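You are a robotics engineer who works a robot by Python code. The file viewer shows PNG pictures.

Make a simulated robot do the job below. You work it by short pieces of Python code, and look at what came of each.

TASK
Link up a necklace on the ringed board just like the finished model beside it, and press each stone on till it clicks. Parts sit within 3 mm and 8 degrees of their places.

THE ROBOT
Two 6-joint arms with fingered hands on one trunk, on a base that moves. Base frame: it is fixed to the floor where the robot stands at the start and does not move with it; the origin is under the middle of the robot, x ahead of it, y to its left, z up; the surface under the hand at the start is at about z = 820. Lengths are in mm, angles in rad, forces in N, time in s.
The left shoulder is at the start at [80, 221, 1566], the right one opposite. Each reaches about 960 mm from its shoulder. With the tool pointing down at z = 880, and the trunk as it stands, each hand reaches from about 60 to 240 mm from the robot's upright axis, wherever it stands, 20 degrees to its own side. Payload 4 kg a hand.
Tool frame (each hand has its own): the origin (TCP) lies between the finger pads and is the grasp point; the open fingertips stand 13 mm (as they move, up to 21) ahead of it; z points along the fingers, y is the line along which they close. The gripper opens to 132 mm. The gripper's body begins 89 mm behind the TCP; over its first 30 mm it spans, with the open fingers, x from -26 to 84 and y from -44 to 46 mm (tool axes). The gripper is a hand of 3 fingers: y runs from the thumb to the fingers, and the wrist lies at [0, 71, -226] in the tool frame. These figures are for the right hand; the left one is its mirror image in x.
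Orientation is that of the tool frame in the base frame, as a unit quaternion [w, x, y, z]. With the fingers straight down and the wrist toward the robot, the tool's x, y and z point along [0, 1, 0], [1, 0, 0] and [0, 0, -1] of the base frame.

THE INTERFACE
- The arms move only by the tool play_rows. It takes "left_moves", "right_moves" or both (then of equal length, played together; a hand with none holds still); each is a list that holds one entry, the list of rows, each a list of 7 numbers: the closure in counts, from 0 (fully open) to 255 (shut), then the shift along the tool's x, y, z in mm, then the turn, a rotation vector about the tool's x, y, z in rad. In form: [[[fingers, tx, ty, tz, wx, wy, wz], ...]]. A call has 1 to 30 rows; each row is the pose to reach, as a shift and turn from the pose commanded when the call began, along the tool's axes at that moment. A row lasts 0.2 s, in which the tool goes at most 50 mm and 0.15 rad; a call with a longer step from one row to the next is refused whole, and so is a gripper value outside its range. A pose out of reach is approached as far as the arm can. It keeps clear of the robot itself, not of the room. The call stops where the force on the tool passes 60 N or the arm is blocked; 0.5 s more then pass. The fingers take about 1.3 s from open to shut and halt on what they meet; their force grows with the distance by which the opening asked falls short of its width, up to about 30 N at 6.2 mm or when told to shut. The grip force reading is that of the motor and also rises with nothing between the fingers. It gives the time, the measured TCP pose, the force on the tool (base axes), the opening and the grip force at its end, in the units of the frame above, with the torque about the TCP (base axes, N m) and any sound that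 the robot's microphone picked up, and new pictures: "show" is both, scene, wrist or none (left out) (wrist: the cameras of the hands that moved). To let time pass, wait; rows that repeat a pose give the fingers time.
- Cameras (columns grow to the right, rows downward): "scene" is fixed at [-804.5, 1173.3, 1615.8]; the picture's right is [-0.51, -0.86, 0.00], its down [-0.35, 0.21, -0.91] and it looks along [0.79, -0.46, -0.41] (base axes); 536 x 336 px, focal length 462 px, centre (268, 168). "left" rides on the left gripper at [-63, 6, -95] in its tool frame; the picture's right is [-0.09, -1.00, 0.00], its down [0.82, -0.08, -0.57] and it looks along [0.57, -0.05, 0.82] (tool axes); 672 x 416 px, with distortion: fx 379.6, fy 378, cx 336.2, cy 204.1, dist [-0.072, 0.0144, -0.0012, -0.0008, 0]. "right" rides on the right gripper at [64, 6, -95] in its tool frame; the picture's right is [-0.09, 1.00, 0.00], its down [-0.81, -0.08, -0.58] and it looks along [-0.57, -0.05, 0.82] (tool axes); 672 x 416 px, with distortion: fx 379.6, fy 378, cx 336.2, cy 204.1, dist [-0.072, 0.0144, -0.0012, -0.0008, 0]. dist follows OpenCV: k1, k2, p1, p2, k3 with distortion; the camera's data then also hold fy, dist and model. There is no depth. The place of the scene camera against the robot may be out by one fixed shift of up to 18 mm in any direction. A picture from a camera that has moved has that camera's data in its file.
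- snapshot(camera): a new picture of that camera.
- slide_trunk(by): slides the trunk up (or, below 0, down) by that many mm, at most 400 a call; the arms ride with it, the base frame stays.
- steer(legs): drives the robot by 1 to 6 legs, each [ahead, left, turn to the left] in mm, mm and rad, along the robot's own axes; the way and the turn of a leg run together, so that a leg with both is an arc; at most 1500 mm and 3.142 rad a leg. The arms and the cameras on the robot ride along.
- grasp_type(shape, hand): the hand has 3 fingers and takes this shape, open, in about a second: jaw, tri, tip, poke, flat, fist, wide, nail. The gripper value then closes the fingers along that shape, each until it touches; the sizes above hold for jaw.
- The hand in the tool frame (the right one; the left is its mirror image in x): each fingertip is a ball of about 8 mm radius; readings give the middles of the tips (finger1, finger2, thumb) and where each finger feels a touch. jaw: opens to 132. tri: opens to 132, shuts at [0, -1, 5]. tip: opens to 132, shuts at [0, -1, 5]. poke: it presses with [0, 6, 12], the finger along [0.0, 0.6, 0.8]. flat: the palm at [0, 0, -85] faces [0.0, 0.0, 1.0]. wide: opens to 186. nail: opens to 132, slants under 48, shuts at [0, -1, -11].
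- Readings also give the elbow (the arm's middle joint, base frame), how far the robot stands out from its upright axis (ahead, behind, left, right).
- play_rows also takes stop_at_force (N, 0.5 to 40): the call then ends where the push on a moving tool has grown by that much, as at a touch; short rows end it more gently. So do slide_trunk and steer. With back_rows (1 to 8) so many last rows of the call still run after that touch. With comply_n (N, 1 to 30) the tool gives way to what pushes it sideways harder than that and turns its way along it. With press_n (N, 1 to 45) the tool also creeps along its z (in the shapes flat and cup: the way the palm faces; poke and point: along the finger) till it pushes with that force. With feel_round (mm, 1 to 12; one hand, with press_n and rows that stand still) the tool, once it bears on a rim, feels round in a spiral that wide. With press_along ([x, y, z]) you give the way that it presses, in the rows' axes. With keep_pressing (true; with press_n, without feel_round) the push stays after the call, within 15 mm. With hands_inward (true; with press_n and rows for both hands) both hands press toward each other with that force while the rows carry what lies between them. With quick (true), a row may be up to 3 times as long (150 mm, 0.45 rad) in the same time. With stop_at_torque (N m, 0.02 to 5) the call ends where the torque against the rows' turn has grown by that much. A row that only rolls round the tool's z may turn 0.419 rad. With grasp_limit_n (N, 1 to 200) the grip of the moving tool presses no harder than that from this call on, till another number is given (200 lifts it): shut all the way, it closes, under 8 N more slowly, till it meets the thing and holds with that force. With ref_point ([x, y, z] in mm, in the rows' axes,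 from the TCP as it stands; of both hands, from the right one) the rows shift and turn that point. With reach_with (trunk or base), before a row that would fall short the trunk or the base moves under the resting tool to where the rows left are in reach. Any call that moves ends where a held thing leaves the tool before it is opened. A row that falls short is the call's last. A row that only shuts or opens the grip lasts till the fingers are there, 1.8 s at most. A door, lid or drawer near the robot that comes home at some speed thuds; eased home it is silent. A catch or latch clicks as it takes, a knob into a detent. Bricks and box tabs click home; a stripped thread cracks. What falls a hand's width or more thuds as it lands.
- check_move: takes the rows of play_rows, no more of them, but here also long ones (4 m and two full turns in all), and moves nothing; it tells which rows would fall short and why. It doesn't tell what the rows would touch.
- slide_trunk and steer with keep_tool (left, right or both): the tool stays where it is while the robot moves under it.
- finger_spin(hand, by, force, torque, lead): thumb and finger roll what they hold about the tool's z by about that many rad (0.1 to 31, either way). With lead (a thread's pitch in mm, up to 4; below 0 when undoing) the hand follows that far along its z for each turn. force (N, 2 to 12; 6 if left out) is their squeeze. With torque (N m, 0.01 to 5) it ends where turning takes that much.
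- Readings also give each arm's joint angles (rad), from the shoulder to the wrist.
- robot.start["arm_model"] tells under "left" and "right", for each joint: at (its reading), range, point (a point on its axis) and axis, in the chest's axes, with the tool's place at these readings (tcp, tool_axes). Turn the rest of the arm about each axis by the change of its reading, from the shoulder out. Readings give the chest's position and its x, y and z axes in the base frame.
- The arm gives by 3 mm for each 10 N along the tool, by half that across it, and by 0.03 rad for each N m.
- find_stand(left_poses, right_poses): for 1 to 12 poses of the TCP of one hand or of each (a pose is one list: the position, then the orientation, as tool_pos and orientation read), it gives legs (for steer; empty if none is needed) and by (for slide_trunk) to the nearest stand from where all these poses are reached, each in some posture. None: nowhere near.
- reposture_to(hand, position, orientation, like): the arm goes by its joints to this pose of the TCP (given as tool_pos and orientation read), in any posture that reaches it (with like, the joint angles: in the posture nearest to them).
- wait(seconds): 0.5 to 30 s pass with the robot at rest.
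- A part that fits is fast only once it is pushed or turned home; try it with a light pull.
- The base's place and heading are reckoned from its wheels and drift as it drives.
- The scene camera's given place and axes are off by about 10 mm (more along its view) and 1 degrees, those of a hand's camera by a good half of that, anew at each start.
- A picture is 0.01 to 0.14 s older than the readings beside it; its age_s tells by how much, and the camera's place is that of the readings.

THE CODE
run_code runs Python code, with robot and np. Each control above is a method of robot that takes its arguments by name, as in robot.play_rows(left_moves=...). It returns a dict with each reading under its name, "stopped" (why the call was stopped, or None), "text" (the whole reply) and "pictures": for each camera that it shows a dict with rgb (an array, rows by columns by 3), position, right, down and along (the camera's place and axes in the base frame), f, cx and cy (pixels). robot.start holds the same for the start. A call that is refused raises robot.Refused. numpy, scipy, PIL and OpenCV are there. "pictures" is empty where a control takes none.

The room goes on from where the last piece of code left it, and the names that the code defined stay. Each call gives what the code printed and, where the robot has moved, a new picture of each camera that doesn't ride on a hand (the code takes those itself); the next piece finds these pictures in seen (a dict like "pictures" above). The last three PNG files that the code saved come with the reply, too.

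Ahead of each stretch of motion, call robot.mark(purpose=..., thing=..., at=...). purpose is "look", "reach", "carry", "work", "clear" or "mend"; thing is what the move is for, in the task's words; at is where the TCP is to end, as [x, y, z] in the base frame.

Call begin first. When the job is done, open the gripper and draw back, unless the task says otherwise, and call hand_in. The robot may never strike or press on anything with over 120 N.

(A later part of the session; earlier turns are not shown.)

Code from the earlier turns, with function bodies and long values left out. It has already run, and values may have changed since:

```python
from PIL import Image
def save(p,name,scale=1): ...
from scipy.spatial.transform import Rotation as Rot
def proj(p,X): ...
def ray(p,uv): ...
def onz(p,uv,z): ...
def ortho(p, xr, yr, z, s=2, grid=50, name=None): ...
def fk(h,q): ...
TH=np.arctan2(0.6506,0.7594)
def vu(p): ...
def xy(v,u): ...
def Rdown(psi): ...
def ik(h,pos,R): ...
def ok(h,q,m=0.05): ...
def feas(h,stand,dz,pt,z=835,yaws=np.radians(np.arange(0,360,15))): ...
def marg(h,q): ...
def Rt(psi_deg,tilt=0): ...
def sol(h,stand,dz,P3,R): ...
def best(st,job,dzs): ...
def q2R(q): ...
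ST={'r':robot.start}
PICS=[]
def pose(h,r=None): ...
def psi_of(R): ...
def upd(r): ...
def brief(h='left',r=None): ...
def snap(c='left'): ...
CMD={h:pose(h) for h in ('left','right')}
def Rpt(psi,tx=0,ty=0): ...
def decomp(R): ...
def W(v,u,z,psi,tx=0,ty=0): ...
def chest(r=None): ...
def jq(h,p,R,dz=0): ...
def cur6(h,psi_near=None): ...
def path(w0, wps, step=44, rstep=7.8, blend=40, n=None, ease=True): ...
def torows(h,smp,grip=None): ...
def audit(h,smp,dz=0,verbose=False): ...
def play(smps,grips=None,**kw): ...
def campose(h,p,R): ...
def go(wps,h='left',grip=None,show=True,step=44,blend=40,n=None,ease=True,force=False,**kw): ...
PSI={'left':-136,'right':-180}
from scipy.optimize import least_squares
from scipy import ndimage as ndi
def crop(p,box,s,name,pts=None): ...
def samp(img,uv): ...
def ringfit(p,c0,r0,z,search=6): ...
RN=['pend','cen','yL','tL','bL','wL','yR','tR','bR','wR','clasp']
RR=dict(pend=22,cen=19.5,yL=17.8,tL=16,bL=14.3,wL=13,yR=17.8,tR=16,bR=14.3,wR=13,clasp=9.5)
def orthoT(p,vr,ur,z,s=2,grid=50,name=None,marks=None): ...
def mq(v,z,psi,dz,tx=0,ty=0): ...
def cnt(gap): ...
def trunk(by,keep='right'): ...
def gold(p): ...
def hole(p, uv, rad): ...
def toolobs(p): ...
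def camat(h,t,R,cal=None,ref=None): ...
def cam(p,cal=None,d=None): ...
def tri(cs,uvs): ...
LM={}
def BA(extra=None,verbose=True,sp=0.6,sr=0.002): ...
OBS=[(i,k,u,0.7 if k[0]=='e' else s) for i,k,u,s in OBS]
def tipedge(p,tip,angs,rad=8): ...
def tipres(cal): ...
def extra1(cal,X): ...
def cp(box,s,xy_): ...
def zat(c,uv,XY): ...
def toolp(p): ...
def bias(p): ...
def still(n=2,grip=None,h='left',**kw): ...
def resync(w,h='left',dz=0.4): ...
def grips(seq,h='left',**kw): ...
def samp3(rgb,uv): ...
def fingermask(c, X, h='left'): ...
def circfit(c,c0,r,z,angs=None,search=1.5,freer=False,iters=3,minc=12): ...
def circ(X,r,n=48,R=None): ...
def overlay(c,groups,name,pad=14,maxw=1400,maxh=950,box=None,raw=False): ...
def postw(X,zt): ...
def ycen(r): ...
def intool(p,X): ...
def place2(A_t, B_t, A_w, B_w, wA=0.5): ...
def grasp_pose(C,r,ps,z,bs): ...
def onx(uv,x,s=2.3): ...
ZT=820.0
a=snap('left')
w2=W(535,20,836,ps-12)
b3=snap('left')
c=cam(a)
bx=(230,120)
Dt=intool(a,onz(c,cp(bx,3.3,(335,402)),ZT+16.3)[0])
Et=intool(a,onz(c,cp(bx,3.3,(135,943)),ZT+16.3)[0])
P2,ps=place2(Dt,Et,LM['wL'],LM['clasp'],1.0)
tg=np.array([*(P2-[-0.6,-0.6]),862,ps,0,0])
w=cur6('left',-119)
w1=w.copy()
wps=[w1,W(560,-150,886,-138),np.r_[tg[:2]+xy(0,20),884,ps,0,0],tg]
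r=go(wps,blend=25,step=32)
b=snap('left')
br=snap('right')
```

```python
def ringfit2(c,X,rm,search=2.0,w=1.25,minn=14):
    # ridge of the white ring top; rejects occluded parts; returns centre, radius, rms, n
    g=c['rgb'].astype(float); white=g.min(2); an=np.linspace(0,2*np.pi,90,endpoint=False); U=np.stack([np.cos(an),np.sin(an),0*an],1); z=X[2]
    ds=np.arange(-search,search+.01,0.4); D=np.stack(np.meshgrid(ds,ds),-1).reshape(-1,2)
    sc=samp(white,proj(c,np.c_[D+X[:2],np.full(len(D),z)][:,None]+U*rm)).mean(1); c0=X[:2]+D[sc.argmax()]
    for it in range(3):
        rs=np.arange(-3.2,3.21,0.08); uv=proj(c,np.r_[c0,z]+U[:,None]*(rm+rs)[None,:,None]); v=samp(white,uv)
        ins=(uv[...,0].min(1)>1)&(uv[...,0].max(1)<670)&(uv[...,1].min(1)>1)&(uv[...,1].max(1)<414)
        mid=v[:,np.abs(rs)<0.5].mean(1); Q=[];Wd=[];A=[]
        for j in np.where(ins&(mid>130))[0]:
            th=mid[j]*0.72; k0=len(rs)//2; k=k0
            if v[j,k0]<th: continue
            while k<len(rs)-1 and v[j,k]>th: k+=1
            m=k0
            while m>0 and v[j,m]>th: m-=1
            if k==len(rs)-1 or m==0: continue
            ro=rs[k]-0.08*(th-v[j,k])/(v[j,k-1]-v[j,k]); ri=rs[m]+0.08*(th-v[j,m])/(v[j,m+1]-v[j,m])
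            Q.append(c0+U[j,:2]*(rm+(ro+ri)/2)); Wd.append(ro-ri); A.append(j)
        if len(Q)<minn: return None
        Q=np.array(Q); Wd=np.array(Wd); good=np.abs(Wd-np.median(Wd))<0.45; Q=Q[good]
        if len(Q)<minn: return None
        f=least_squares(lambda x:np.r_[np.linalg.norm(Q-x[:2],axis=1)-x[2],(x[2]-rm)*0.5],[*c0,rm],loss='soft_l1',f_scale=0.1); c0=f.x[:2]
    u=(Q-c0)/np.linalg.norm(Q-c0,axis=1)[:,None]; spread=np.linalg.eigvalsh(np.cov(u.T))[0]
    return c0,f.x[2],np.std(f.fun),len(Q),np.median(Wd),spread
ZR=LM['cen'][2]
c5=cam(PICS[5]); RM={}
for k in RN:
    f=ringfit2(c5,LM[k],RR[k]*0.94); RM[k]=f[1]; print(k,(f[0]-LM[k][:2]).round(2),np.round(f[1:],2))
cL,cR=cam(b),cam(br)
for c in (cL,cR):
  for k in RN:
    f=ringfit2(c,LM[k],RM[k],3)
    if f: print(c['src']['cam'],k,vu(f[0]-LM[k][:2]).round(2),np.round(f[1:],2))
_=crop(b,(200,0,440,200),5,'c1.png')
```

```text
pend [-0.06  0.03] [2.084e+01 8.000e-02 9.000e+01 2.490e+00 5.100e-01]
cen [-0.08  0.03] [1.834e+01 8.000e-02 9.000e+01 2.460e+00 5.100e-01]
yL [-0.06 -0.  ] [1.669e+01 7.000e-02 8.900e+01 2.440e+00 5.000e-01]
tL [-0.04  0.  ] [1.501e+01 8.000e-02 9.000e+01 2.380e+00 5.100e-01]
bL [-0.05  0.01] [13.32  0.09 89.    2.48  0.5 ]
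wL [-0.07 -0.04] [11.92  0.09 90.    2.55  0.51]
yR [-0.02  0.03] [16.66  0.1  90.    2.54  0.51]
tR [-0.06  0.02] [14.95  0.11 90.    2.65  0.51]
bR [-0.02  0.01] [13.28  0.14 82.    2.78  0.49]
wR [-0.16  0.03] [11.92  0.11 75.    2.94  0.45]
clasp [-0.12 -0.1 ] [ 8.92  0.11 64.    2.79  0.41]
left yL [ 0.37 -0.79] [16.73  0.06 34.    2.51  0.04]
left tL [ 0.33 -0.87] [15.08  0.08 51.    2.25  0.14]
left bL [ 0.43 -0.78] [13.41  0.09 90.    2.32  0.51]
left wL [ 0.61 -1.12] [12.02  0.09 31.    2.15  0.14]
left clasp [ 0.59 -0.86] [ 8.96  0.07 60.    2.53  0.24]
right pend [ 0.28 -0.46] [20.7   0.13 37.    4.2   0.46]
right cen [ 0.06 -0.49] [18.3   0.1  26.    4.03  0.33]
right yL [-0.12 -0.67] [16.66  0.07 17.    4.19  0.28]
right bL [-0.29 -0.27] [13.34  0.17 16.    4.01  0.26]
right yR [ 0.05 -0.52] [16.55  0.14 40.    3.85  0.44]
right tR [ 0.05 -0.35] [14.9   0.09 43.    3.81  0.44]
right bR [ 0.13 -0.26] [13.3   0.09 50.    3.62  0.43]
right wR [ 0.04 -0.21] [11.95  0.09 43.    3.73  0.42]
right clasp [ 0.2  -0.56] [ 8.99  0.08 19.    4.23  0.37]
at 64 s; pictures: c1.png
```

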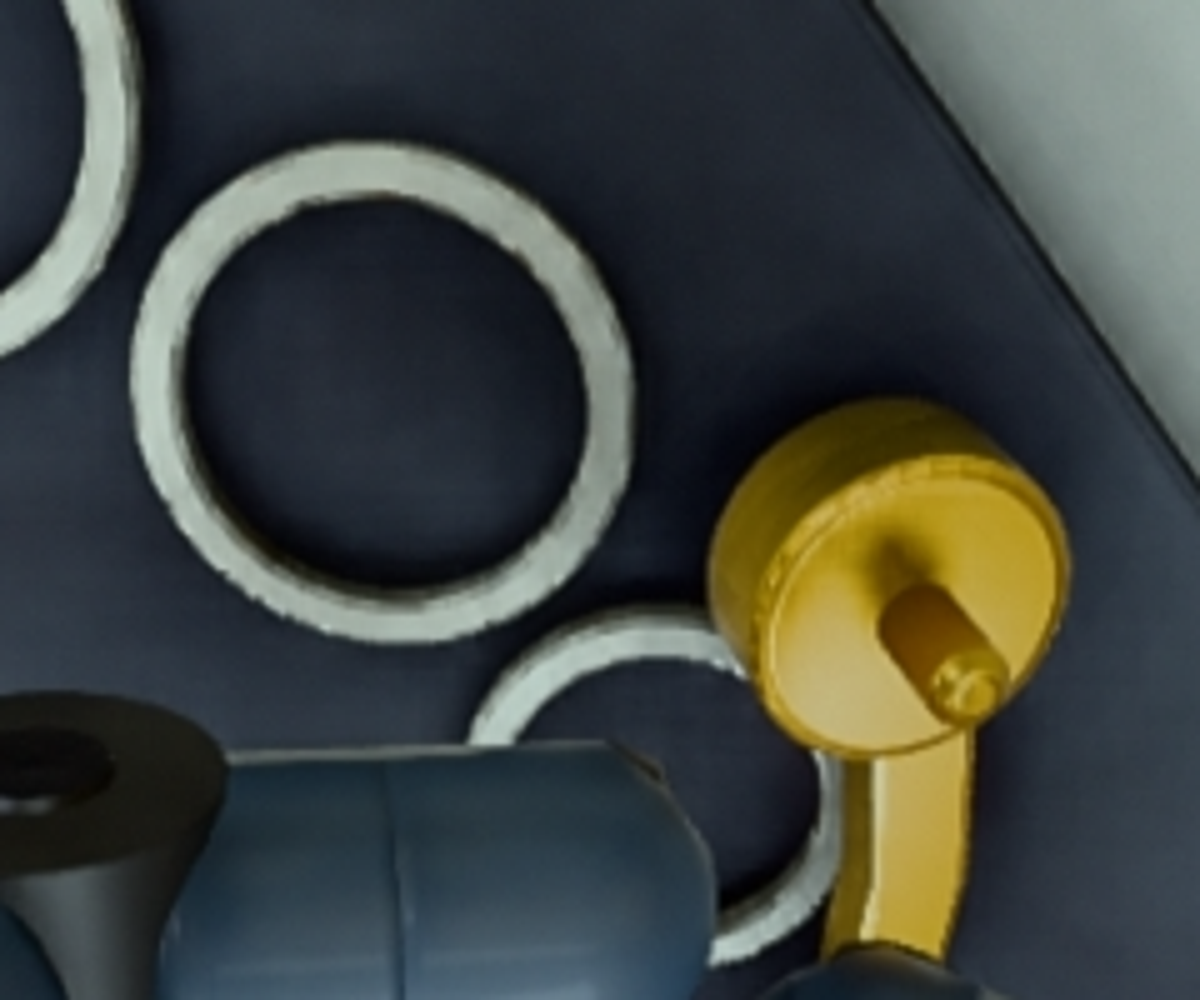

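```python
def ringobs(p,search=2.5,add=True,names=None):
    c=cam(p); out=[]
    for k in names or RN:
        uv=proj(c,LM[k])
        if not(-60<uv[0]<730 and -60<uv[1]<470): continue
        f=ringfit2(c,LM[k],RM[k],search)
        if f and f[5]>0.03 and f[2]<0.25 and abs(f[1]-RM[k])<0.4:
            sg=(0.25 if f[5]>0.3 else 0.5 if f[5]>0.1 else 1.0)*(1 if p['cam']=='left' else 1.2)
            out.append((p['id'],k,proj(c,[*f[0],LM[k][2]]),sg))
    if add:
        OBS[:]=[o for o in OBS if not(o[0]==p['id'] and o[1] in RN)]+out
    return out
def register(p,search=2.5,verbose=True,names=None):
    p['d']=np.zeros(6)
    for it in range(2):
        o=ringobs(p,search if it==0 else 0.8,names=names)
        if not o: print('no rings'); return
        f=lambda d:np.r_[d/np.array([.6]*3+[.002]*3),((proj(cam(p,None,d),[LM[k[1]] for k in o])-[k[2] for k in o])/np.array([k[3] for k in o])[:,None]).ravel()]
        s=least_squares(f,p['d'],loss='soft_l1',f_scale=2); p['d']=s.x
    if verbose: print('reg',p['id'],[k[1] for k in o],'d',s.x[:3].round(2),s.x[3:].round(4),'res',np.abs(s.fun[6:]).max().round(2))
for p in (PICS[5],PICS[7],b): register(p)
register(br)
BA(extra1,verbose=True)
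cL,cR=cam(b),cam(br); ZR=LM['cen'][2]
# ring wall: far inner wall of bL, top edge and foot
bx=(200,0); top=onz(cL,cp(bx,5,(400,598)),ZR)[0]; print('ring height',ZR-zat(cL,cp(bx,5,(396,572)),top))
bxr=(120,130)
Dp=tri([cL,cR],[cp(bx,5,(972,692)),cp(bxr,4.5,(712,755))]); Ep=tri([cL,cR],[np.array([688,733])/2.3-.28,cp(bxr,4.5,(468,634))]); print(vu(Dp),Dp[2],vu(Ep),Ep[2])
```

```text
reg 5 ['pend', 'cen', 'yL', 'tL', 'bL', 'wL', 'yR', 'tR', 'bR', 'wR', 'clasp'] d [0.06 0.24 0.02] [ 0.0004 -0.0001  0.0011] res 0.39
reg 7 ['tL', 'bL', 'wL', 'clasp'] d [-0.05 -0.19  0.02] [-0.0002 -0.0004 -0.0014] res 0.45
reg 39 ['yL', 'tL', 'bL', 'wL', 'clasp'] d [-0.77  0.3  -0.27] [-0.0002 -0.      0.0001] res 1.4
reg 40 ['pend', 'cen', 'yL', 'yR', 'tR', 'bR', 'wR', 'clasp'] d [-0.07  0.06  0.05] [0.0002 0.0006 0.0003] res 0.58
5 left rms px 0.04 [0.22 0.1  0.01] [ 0.0005 -0.0002  0.0006]
6 right rms px 0.04 [ 0.02 -0.13  0.07] [-0.0002 -0.0005  0.0003]
7 left rms px 0.06 [ 0.04 -0.11  0.05] [-0.0001 -0.0004 -0.0011]
8 left rms px 0.18 [ 0.19 -0.07  0.01] [-0.0001 -0.0002 -0.0002]
9 left rms px 0.21 [-0.03 -0.02  0.04] [-0.0001 -0.0001 -0.0001]
10 left rms px 0.08 [-0.16  0.09 -0.05] [0.0003 0.0002 0.0002]
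39 left rms px 0.16 [-0.27  0.13 -0.14] [-0.0002 -0.0001 -0.    ]
40 right rms px 0.07 [-0.02  0.02  0.01] [0.0001 0.0004 0.0001]
cal left [ 4.51 -0.82  8.95] [0.0011 0.0107 0.0084] sd [0.7102 0.4281 0.7719 0.0025 0.0023 0.0029]
cal right [ 2.19  2.53 -4.08] [-0.0016  0.0023 -0.0057] sd [1.973 1.779 1.602 0.003 0.003 0.003]
bL [ 545.5 -379.6] 839.4 [0.9 0.5 1. ]
bR [ 546.4 -528.5] 839.4 [1.2 0.8 1. ]
cen [ 477.  -454.7] 839.4 [0.9 0.7 1. ]
clasp [ 626.3 -453.3] 839.3 [1.2 0.7 1. ]
e1 [657.7 191.2] 836.0 [2.4 1.1 1.9]
e2 [602.9 210.2] 836.0 [1.9 0.9 1.9]
e3 [621.2 355.6] 836.0 [1.5 1.8 1.9]
eB [527.2 413.2] 836.0 [1.  1.6 1.9]
ecA [700.4 269.1] 836.0 [2.2 1.8 1.9]
ecB [647.4 324.8] 836.0 [1.7 1.9 1.9]
pend [ 433.2 -455. ] 839.4 [0.9 0.7 1. ]
tL [ 513.3 -390. ] 839.4 [0.9 0.5 1. ]
tR [ 514.2 -518.7] 839.4 [1.1 0.8 1. ]
wL [ 576.3 -383.6] 839.4 [1.  0.6 1. ]
wR [ 577.  -524.2] 839.4 [1.2 0.8 1. ]
yL [ 487.4 -416.2] 839.4 [0.9 0.6 1. ]
yR [ 487.9 -493. ] 839.4 [1.  0.7 1. ]
ring height 3.582614614101203
[ 573.44005814 -360.28916439] 853.3716656420294 [ 617.90061904 -434.29527929] 853.3406877660287
at 64 s; pictures: none, as the robot has not moved
```

```python
ZB=835.9
f=least_squares(lambda x:proj(cL,Dp-8.3*Rot.from_rotvec([x[0],x[1],0]).apply([0,0,1]))-cp(bx,5,(914,612)),[0,0]); ax=Rot.from_rotvec([*f.x,0]).apply([0,0,1])
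print('axis vu',vu(ax).round(3),np.degrees(np.arccos(ax[2]))); Dm=Dp-10.3*ax; print(vu(Dm),Dm[2])
print('board edge',vu(onz(cL,np.array([[860,5],[1222,550],[447,932]])/2.3,ZB)))
print(bias(b))
ps=-137.0; Rg=Rpt(ps,-3.3,0)
tp=Dm-Rg@np.array([0.3,1.3,-7.5]); print(vu(tp),tp[2])
wg=np.r_[tp[:2]-[-0.5,-0.3],tp[2],ps,-3.3,0]
CMD['left']=(pose('left')[0],CMD['left'][1])
robot.mark(purpose='mend',thing='band with the clasp post',at=tp.round().tolist())
w1=wg.copy(); w1[2]=861; w2=wg.copy(); w2[2]=846
s=np.vstack([path(cur6('left',-133),[w1],n=3),path(w1,[w2],n=3)])
r=play({'left':s},{'left':cnt(28)},grasp_limit_n=20); PSI['left']=ps; brief(); print(r['left_fingertips'])
a=snap('left'); save(a,'left.png',2.3)
```

```text
axis vu [0.053 0.154] 9.356269475623627
[ 572.89416623 -361.87218553] 843.208691368492
board edge [[ 546.70179564 -344.78244324]
 [ 656.22300464 -344.33799763]
 [ 658.58777638 -560.79267453]]
(array([-0.2309727 , -0.15254847,  0.0498068 ]), array([ 0.06219642, -0.00724179,  0.01971106]))
[ 573.32300252 -361.06209098] 835.6462945088394
left t=65.7 pos [670.7  98.5 846.6] vu [ 573.4 -361.6] psi -136.8 zax [-0.009 -0.056 -0.998] F [-0.1, -0.2, -0.1] gap 27.9 gf 0.1 stopped None
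[[-11.8, 22.5, -11.3], [12.3, 21.9, -11.4], [0.5, -22.8, -12.4]]
at 66 s; pictures: scene, left.png
```

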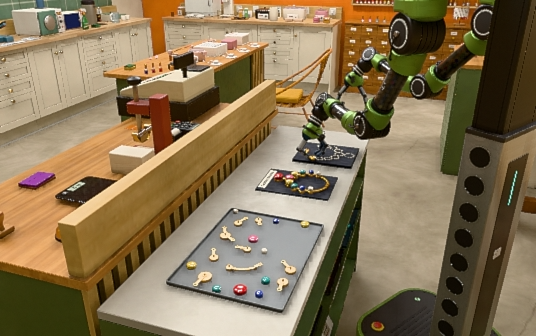

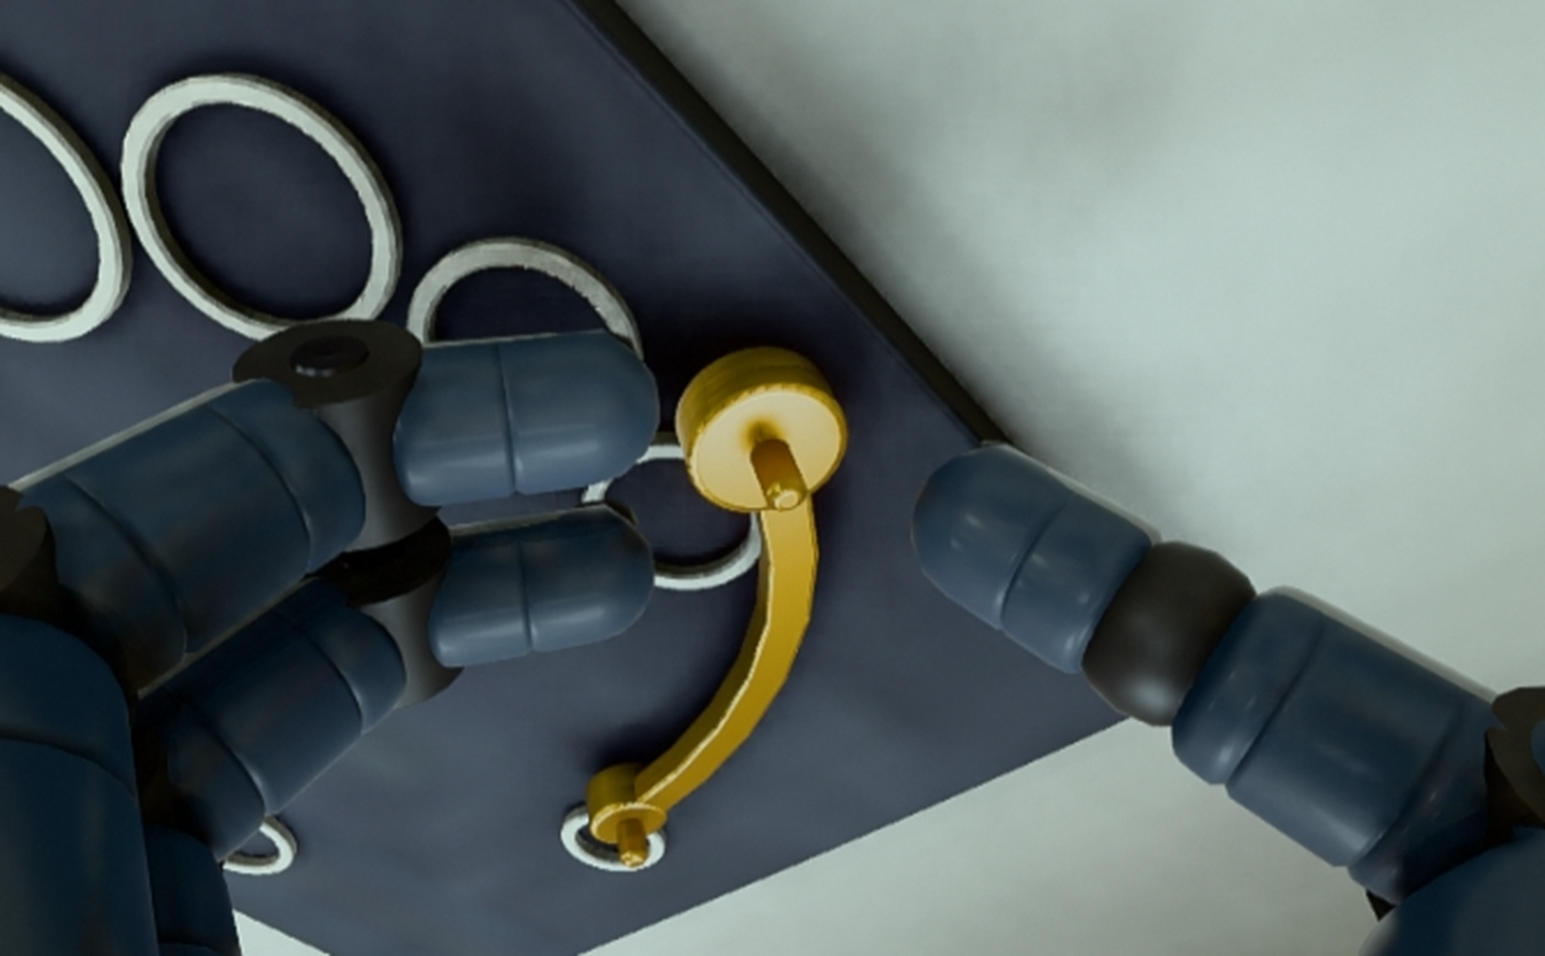

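```python
register(a); c=cam(a)
w1=cur6('left',ps); s=np.array([w1]*9); s[:,2]=[842.5,840,838.4,837.2,836.1,835,834,833,832]
r=play({'left':s},{'left':cnt(24.5)},stop_at_force=2.5); resync(w1,dz=-0.4); brief(); print(r['left_fingertips'])
a0=snap('left')
r=grips([255]*4,grasp_limit_n=5,press_n=2); brief(); print(r['left_fingertips'])
a=snap('left')
Image.fromarray(np.hstack([crop(x,(230,120,440,410),3.3,None) for x in (a0,a)])).save('c1.png')
```

```text
reg 41 ['yL', 'tL', 'bL', 'wL', 'wR', 'clasp'] d [-1.32  0.17  0.35] [-0.0007 -0.0008 -0.0011] res 0.8
left t=67.9 pos [671.3  98.1 837.1] vu [ 573.6 -362.3] psi -136.8 zax [-0.009 -0.056 -0.998] F [-1.0, 0.4, 1.7] gap 24.6 gf 0.1 stopped stopped in row 9 (left hand): the force on the tool changed by as much as was asked; the commanded pose now lies on the row's line, as far along as the tool got
   >> left_touch: [-, -, [1.7, -20.2, -0.7]]
[[-11.4, 20.7, -11.1], [11.7, 19.9, -11.6], [0.6, -21.1, -12.7]]
left t=69.6 pos [671.   97.6 836.6] vu [ 573.1 -362.4] psi -136.8 zax [-0.007 -0.056 -0.998] F [-0.7, 0.6, 2.3] gap 10.7 gf 4.5 stopped None
   >> left_touch: [[-7.8, 10.0, -9.9], [7.2, 8.6, -4.8], [-0.7, -8.0, -9.1]]
[[-11.6, 14.5, -10.3], [12.2, 13.7, -11.2], [-0.5, -14.0, -12.0]]
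at 70 s; pictures: scene, c1.png
```

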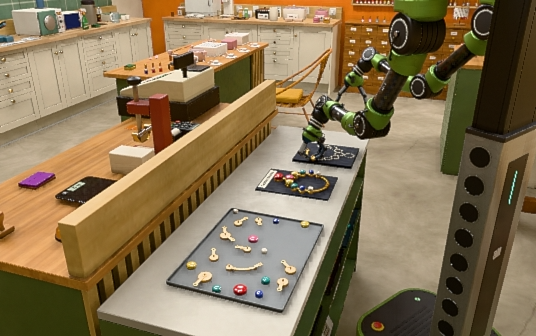

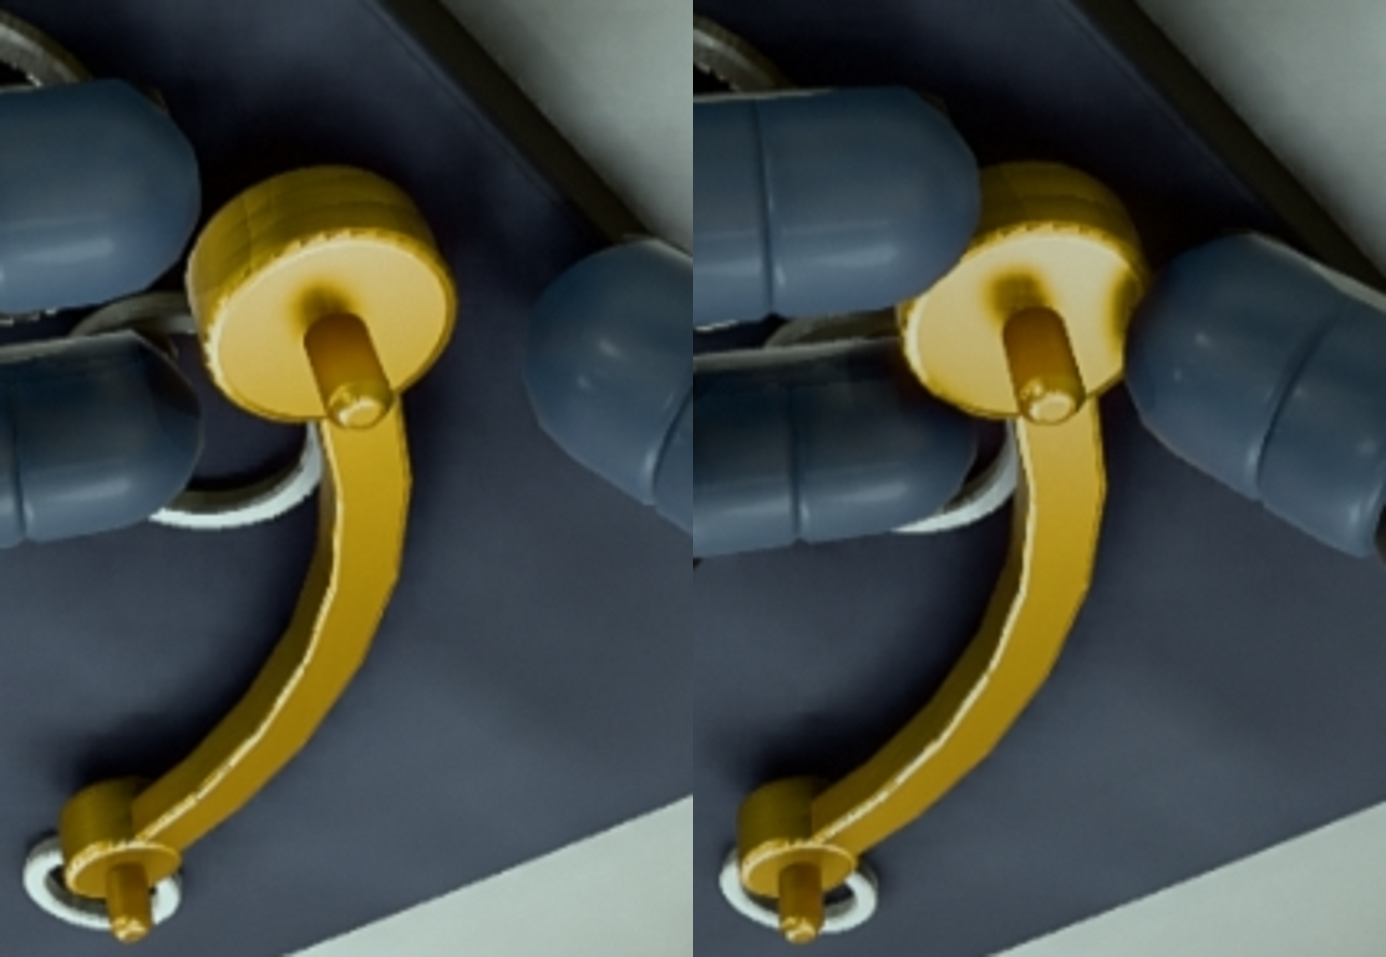

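```python
CMD['left']=(np.array([*CMD['left'][0][:2],835.8]),CMD['left'][1])
robot.mark(purpose='carry',thing='band with the clasp post',at=[*xy(576,-383).round(),840])
w=cur6('left',ps); s=np.array([w]*3); s[:,2]+=[4,9,13]
r=play({'left':s}); brief(); print(r['left_fingertips'])
b=snap('left'); br=snap('right')
Image.fromarray(np.hstack([crop(x,(230,120,440,410),3.3,None) for x in (a,b)])).save('c1.png'); _=crop(br,(180,220,340,320),8,'right.png')
```

```text
left t=70.6 pos [669.7  99.9 846.3] vu [ 573.6 -359.8] psi -136.8 zax [-0.009 -0.056 -0.998] F [-0.8, -0.3, -0.3] gap 9.3 gf 4.5 stopped None
   >> left_touch: [[-7.0, 8.5, -6.8], [7.3, 8.7, -2.7], [-1.4, -7.0, -8.7]]
[[-11.5, 14.4, -10.8], [12.0, 13.8, -9.3], [-0.3, -13.5, -12.0]]
at 71 s; pictures: scene, c1.png, right.png
```

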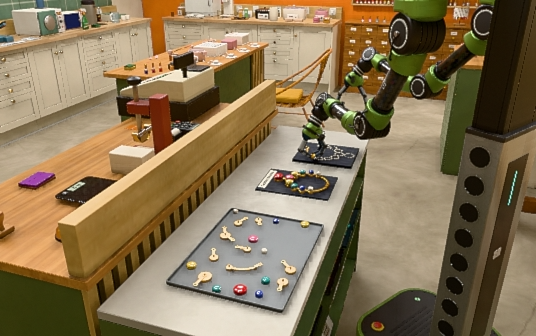

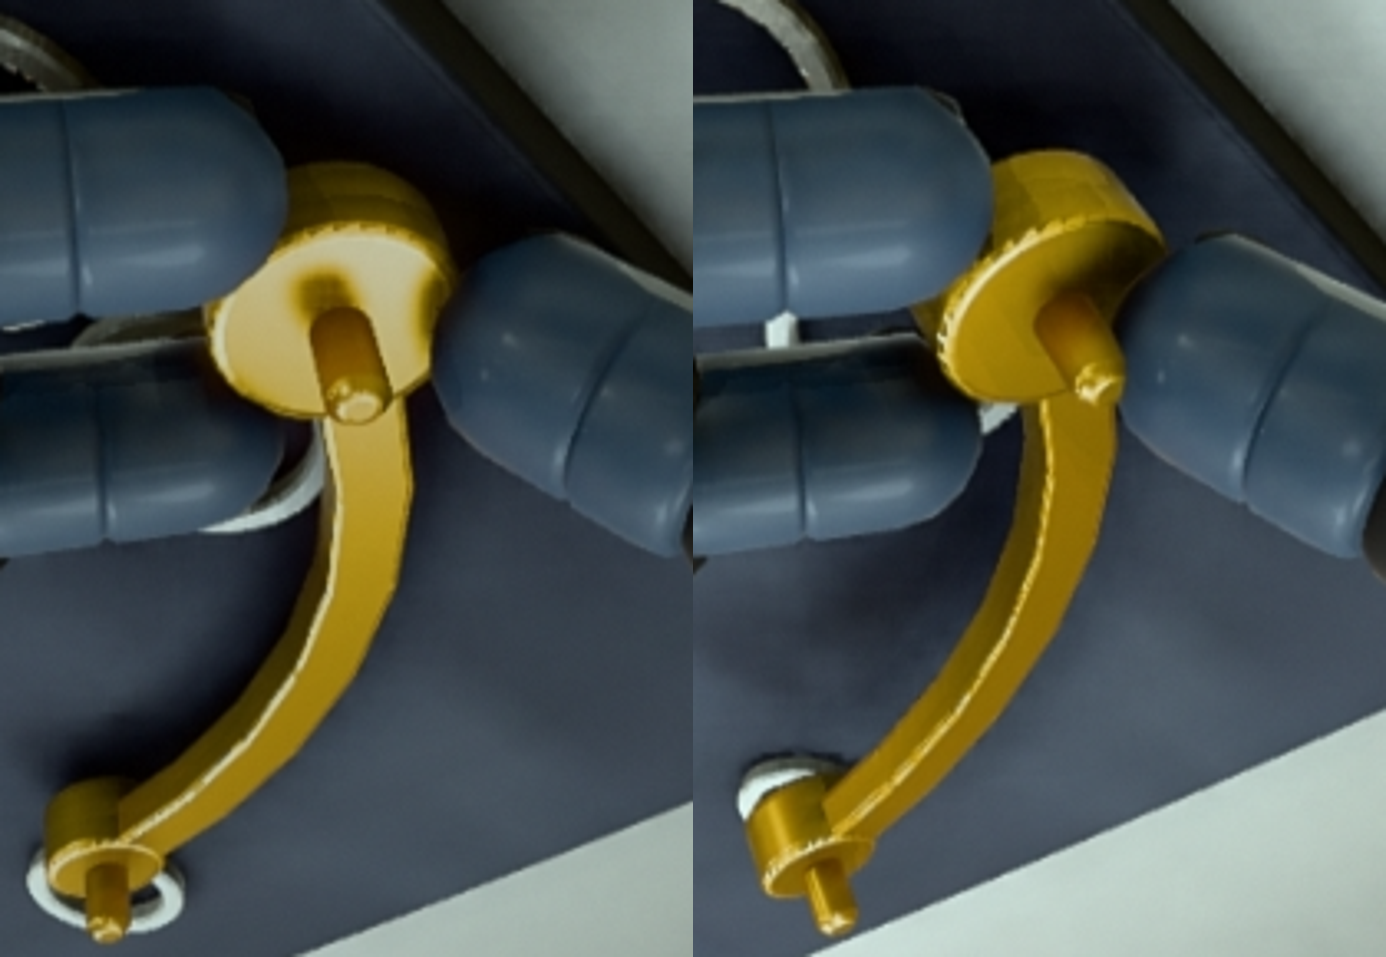

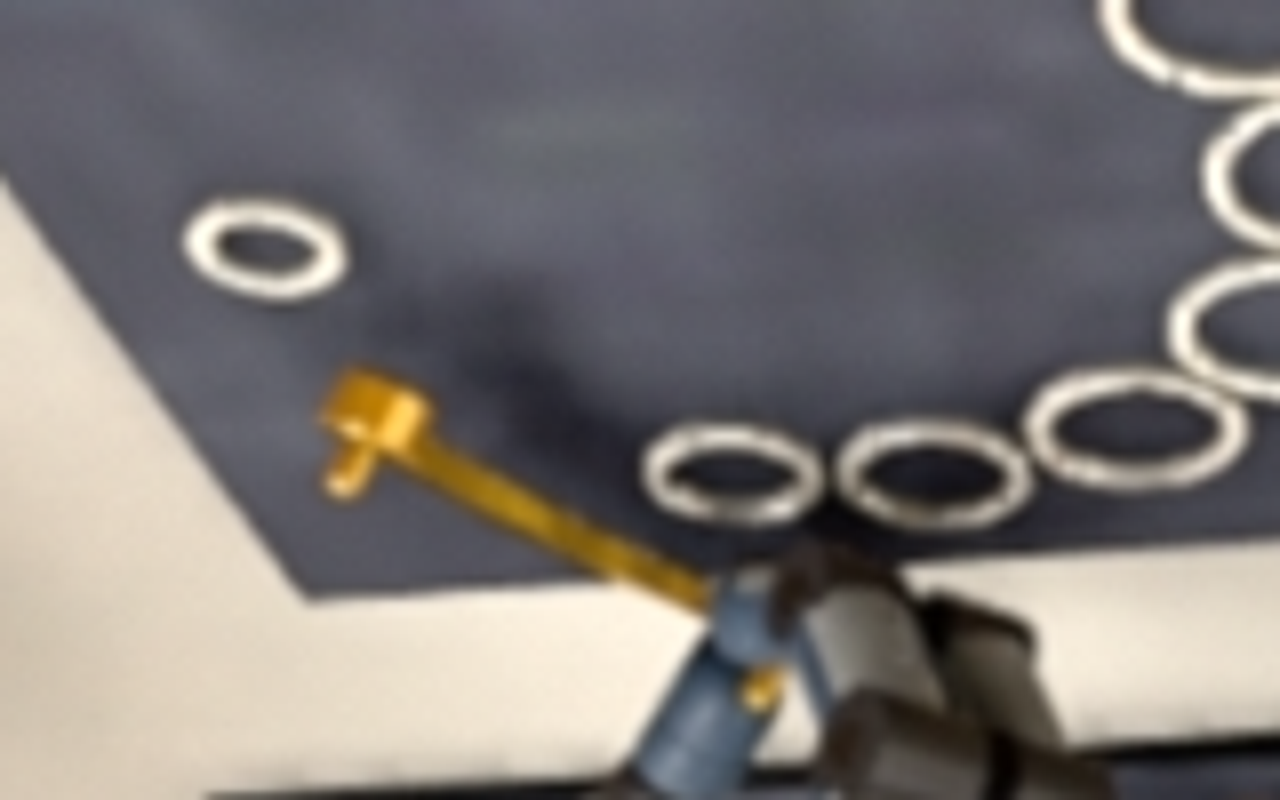

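```python
HP=8.3
def e_circ(C,r,cl,part='all',n=40):
    a=np.linspace(0,2*np.pi,n,endpoint=False); U=np.stack([np.cos(a),np.sin(a),0*a],1); T=np.stack([-np.sin(a),np.cos(a),0*a],1)
    X=np.asarray(C,float)+r*U; d=cl-np.asarray(C,float); d[2]=0; dd=np.linalg.norm(d); s=U@d/dd-r/dd
    m={'all':np.ones(n,bool),'near':s>0.05,'far':s<-0.05}[part]; return X[m],T[m]
def e_sides(C,r,z0,z1,cl,n=4):
    d=cl[:2]-np.asarray(C[:2],float); dd=np.linalg.norm(d)
    if dd<r*1.3: return np.zeros((0,3)),np.zeros((0,3))
    a0=np.arctan2(d[1],d[0]); da=np.arccos(r/dd); X=[]
    for a in (a0-da,a0+da):
        for z in np.linspace(z0,z1,n): X.append([C[0]+r*np.cos(a),C[1]+r*np.sin(a),z])
    return np.array(X),np.tile([0,0,1.],(len(X),1))
def m_disc(C,r,cl,post=True,n=48):
    E=[e_circ([*C,-0.45],r-0.08,cl,'far',n),e_circ([*C,-7.6],r-0.08,cl,'near',n),e_sides(C,r,-7,-1,cl)]
    if post: E+=m_post(C,cl)
    return E
def m_post(C,cl): return [e_sides(C,2.4,1.0,6.2,cl,5),e_circ([*C,0],2.4,cl,'near',16),e_circ([*C,HP],1.3,cl,'all',12)]
def m_eye(C,cl,adir=None):
    E=[e_circ([*C,2],6.5,cl,'far',36),e_circ([*C,0],6.5,cl,'near',36),e_circ([*C,2],3.35,cl,'near',28),e_circ([*C,0],3.35,cl,'far',28)]
    if adir is not None:
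        for j in (0,1):
            X,T=E[j]; m=((X[:,:2]-C)@adir)<4.6; E[j]=(X[m],T[m])
    return E
def cat(E): return np.vstack([e[0] for e in E]),np.vstack([e[1] for e in E])
LA=85.7
def M_bandA(cl): return cat(m_disc([0,0],10,cl)+m_disc([LA,0],7,cl,n=32))
def occl(c,X):
    # hidden by a fingertip (capsule from the tip outward)?
    p=c.get('src'); hid=np.zeros(len(X),bool)
    if p is None or p['cam']!='left' or 'tips' not in p: return hid
    t,R=toolp(p); o=c['position']; D=X-o; L=np.linalg.norm(D,axis=1); D=D/L[:,None]
    for j,tip in enumerate(p['tips']):
        sl=np.radians((62 if j<2 else 47) if tip[2]<-4 else 32); dr=np.array([0,np.sign(tip[1])*np.sin(sl),-np.cos(sl)])
        for s,rad in [(s,9.6) for s in (0,4,8,12,16)]+[(s,12.5) for s in (22,28,34,40,48,56)]:
            Q=t+R@(tip+dr*s)-o; al=D@Q; ds=np.sqrt(np.maximum(Q@Q-al**2,0)); hid|=(ds<rad)&(al<L+3)
    return hid
def edges(c,X,T,sr,minc=10):
    uv=proj(c,X); tv=proj(c,X+T*0.1)-uv; tv/=np.linalg.norm(tv,axis=1)[:,None]+1e-12; nv=np.stack([-tv[:,1],tv[:,0]],1)
    rs=np.arange(-sr-1,sr+1.01,0.1); v=0
    for o in (-0.7,0,0.7): v=v+samp3(c['rgb'],uv[:,None]+tv[:,None]*o+nv[:,None]*rs[None,:,None])/3
    v=ndi.gaussian_filter1d(v,4,axis=1); g=np.linalg.norm(np.gradient(v,axis=1),axis=-1)*10
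    pk=(g>=np.roll(g,1,1))&(g>=np.roll(g,-1,1))&(np.abs(rs)<=sr)
    gw=np.where(pk,np.sqrt(g)*np.exp(-0.5*(rs/(sr*0.7))**2),0); k=gw.argmax(1); gg=g[np.arange(len(k)),k]
    good=(gw.max(1)>0)&(gg>minc)&(uv[:,0]>3)&(uv[:,0]<668)&(uv[:,1]>3)&(uv[:,1]<412)&~occl(c,X)
    return uv+nv*rs[k][:,None],nv,good
def fitpose(c,model,t,R,sig=(3,3,1,0.1,0.1,0.1),srs=(5,3,2,1.5),pts=None,t0=None,R0=None):
    # t,R: link frame in the world; priors (world axes) about t0,R0
    t0=t.copy() if t0 is None else t0; R0=R.copy() if R0 is None else R0; x=np.r_[t-t0,Rot.from_matrix(R@R0.T).as_rotvec()]; sig=np.array(sig,float)
    P_=lambda x:(t0+x[:3],Rot.from_rotvec(x[3:]).as_matrix()@R0)
    for sr in srs:
        t,R=P_(x); Xl,Tl=model(R.T@(c['position']-t)); q,nv,good=edges(c,t+Xl@R.T,Tl@R.T,sr)
        def f(x):
            t,R=P_(x); r=[x/sig,(((proj(c,t+Xl[good]@R.T)-q[good])*nv[good]).sum(1))/0.8]
            for (cc,xl,uv,s) in pts or []: r.append((proj(cc,t+R@np.array(xl))-uv)/s)
            return np.concatenate(r)
        s=least_squares(f,x,loss='cauchy',f_scale=max(0.8,sr/3),x_scale=sig); x=s.x
    t,R=P_(x); e=s.fun[6:6+good.sum()]*0.8
    print('   fit: n %d/%d med %.2f px'%((np.abs(e)<0.8).sum(),len(good),np.median(np.abs(e))),'sd',np.sqrt(np.diag(np.linalg.inv(s.jac.T@s.jac))).round(3))
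    return t,R
def pnp(pts,t,R,sig):
    sig=np.array(sig,float); P_=lambda x:(t+x[:3],Rot.from_rotvec(x[3:]).as_matrix()@R)
    def f(x):
        tt,RR_=P_(x); return np.concatenate([x/sig]+[(proj(cc,tt+RR_@np.array(xl))-uv)/s for cc,xl,uv,s in pts])
    s=least_squares(f,np.zeros(6),x_scale=sig); print('   pnp res',s.fun[6:].round(1)); return P_(s.x)
def Rz(deg): return Rot.from_rotvec([0,0,np.radians(deg)+TH]).as_matrix()
def wire(c,model,t,R): return t+model(R.T@(c['position']-t))[0]@R.T
def rep(t,R): print('   pose vu',vu(t).round(2),'z %.2f'%t[2],'dir %.2f'%np.degrees(np.arctan2(*vu(R[:,0])[::-1])),'pitch(up+) %.1f'%np.degrees(np.arcsin(R[2,0])),'roll(left up+) %.1f'%np.degrees(np.arcsin(R[2,1])))
register(b); register(br); cL,cR=cam(b),cam(br); bx=(230,120); bxr=(180,220)
pts=[(cL,[0,0,HP],cp(bx,3.3,(1097-693,384)),0.7),(cL,[0,0,0],cp(bx,3.3,(1064-693,312)),1.5),(cL,[LA,0,HP],cp(bx,3.3,(838-693,921)),0.7),(cL,[LA,0,0],cp(bx,3.3,(820-693,868)),1.5),
     (cR,[0,0,HP],cp(bxr,8,(760,692)),0.7),(cR,[LA,0,HP],cp(bxr,8,(340,483)),0.7)]
t,R=pnp(pts,np.array([*xy(573,-360),856]),Rz(-58),(10,10,10,1,1,1)); rep(t,R)
t,R=fitpose(cL,M_bandA,t,R,sig=(3,3,3,.2,.2,.2),srs=(3,2,1.5),pts=pts[4:]); rep(t,R)
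overlay(cL,[wire(cL,M_bandA,t,R)],'c1.png',raw=True); print('far end',vu(t+R@[LA,0,0]),(t+R@[LA,0,0])[2])
```

```text
reg 44 ['yL', 'tL'] d [-0.5  -0.52  0.49] [-0.0006  0.0002 -0.0004] res 0.63
reg 45 ['pend', 'cen', 'yL', 'bL', 'wL', 'yR', 'tR', 'bR', 'wR', 'clasp'] d [ 0.03  0.05 -0.01] [0.0003 0.0004 0.0004] res 0.31
   pnp res [ 0.1 -0.1 -0.6 -0.4 -0.3  1.   0.6 -2.6 -1.2  0.5 -0.5  0.3]
   pose vu [ 573.82 -359.07] z 855.93 dir -60.60 pitch(up+) 0.6 roll(left up+) -22.6
   fit: n 60/153 med 0.58 px sd [0.39  0.113 0.513 0.014 0.007 0.002]
   pose vu [ 573.81 -359.2 ] z 856.18 dir -60.60 pitch(up+) 0.4 roll(left up+) -24.4
c1.png box (233, 151, 389, 415) scale 3
far end [ 615.86980933 -433.86032008] 856.8092952553767
at 71 s; pictures: c1.png
```

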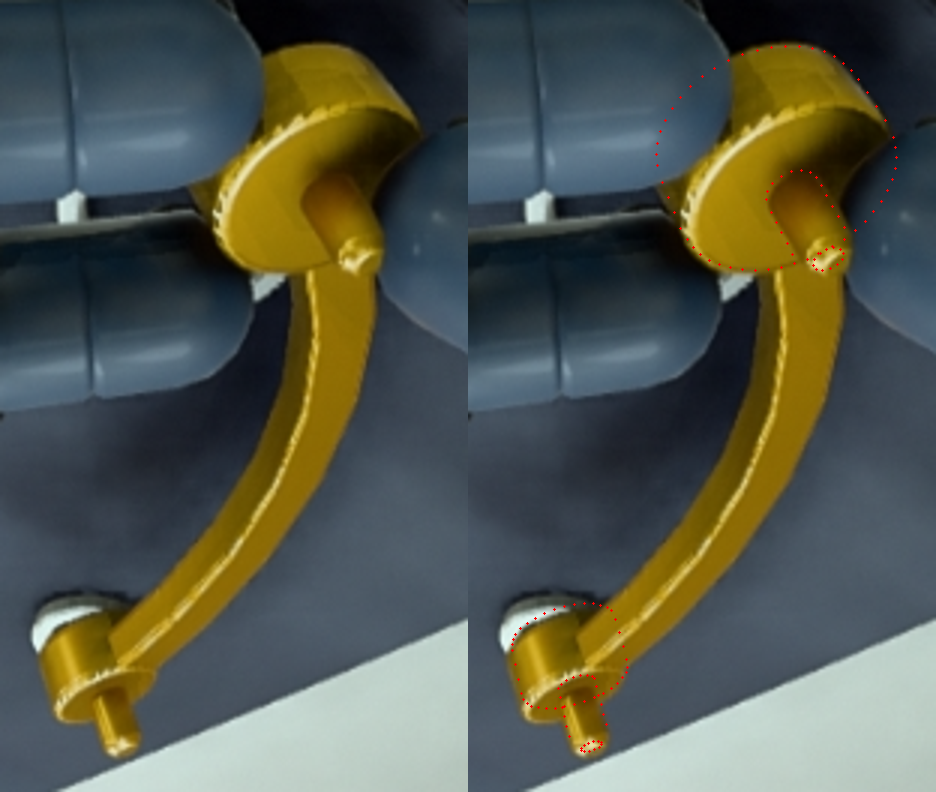

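```python
def target_cmd(p,t,R,t_des,R_des):
    # commanded pose that brings a held link (pose t,R in picture p) to t_des,R_des
    dR=R_des@R.T; tp,tR=toolp(p); np_=t_des+dR@(tp-t); nR=dR@tR
    cp_,cR_=p['cmd']; pos=cp_+(np_-tp); Rn=dR@cR_; ps,tx,ty=decomp(Rn); ps+=360*np.round((PSI['left']-ps)/360)
    return np.r_[pos,ps,tx,ty]
def linkpose(A,B,z,roll=0,pitch=0):
    # link frame whose bottom centre is at A (height z), pointing to B
    d=vu(B)-vu(A); R=Rz(np.degrees(np.arctan2(d[1],d[0])))@Rot.from_euler('YX',[-pitch,roll],degrees=True).as_matrix()
    return np.r_[A[:2],z]+R@[0,0,8.],R
td,Rd=linkpose(LM['wL'],LM['clasp'],ZB+3.5+3.1+3.5,-18,-1.2)
w=target_cmd(b,t,R,td,Rd); print(vu(w),w[2:],cur6('left',ps))
w0=cur6('left',ps); wm=w0+(w-w0)*0.7; wm[2]=w0[2]
r=go([wm,w],step=6,blend=5); print(r['left_fingertips'])
b0=b; tin=(intool(b,t),toolp(b)[1].T@R)
b=snap('left'); br=snap('right')
Image.fromarray(np.hstack([crop(x,(230,120,440,410),3.3,None) for x in (b0,b)])).save('c1.png'); _=crop(br,(180,220,340,320),8,'right.png')
```

```text
[ 579.21299255 -383.52442148] [ 8.46137945e+02 -1.30796726e+02  3.25644684e+00 -8.39194329e-02] [ 6.70798968e+02  9.91149390e+01  8.48800000e+02 -1.37000000e+02
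 -3.30000000e+00 -1.60399661e-16]
left t=72.2 pos [689.1  84.1 844.7] vu [ 578.  -384.5] psi -130.7 zax [-0.002  0.06  -0.998] F [-0.6, 0.2, 0.0] gap 9.3 gf 5.3 stopped None
   >> left_touch: [[-7.1, 8.1, -7.0], [6.9, 8.4, -3.1], [-1.1, -8.0, -10.5]]
   err to cmd [-0.3 -1.5 -1.4]
[[-12.0, 13.3, -11.4], [12.0, 13.8, -9.3], [-0.3, -13.5, -12.0]]
at 72 s; pictures: scene, c1.png, right.png
```

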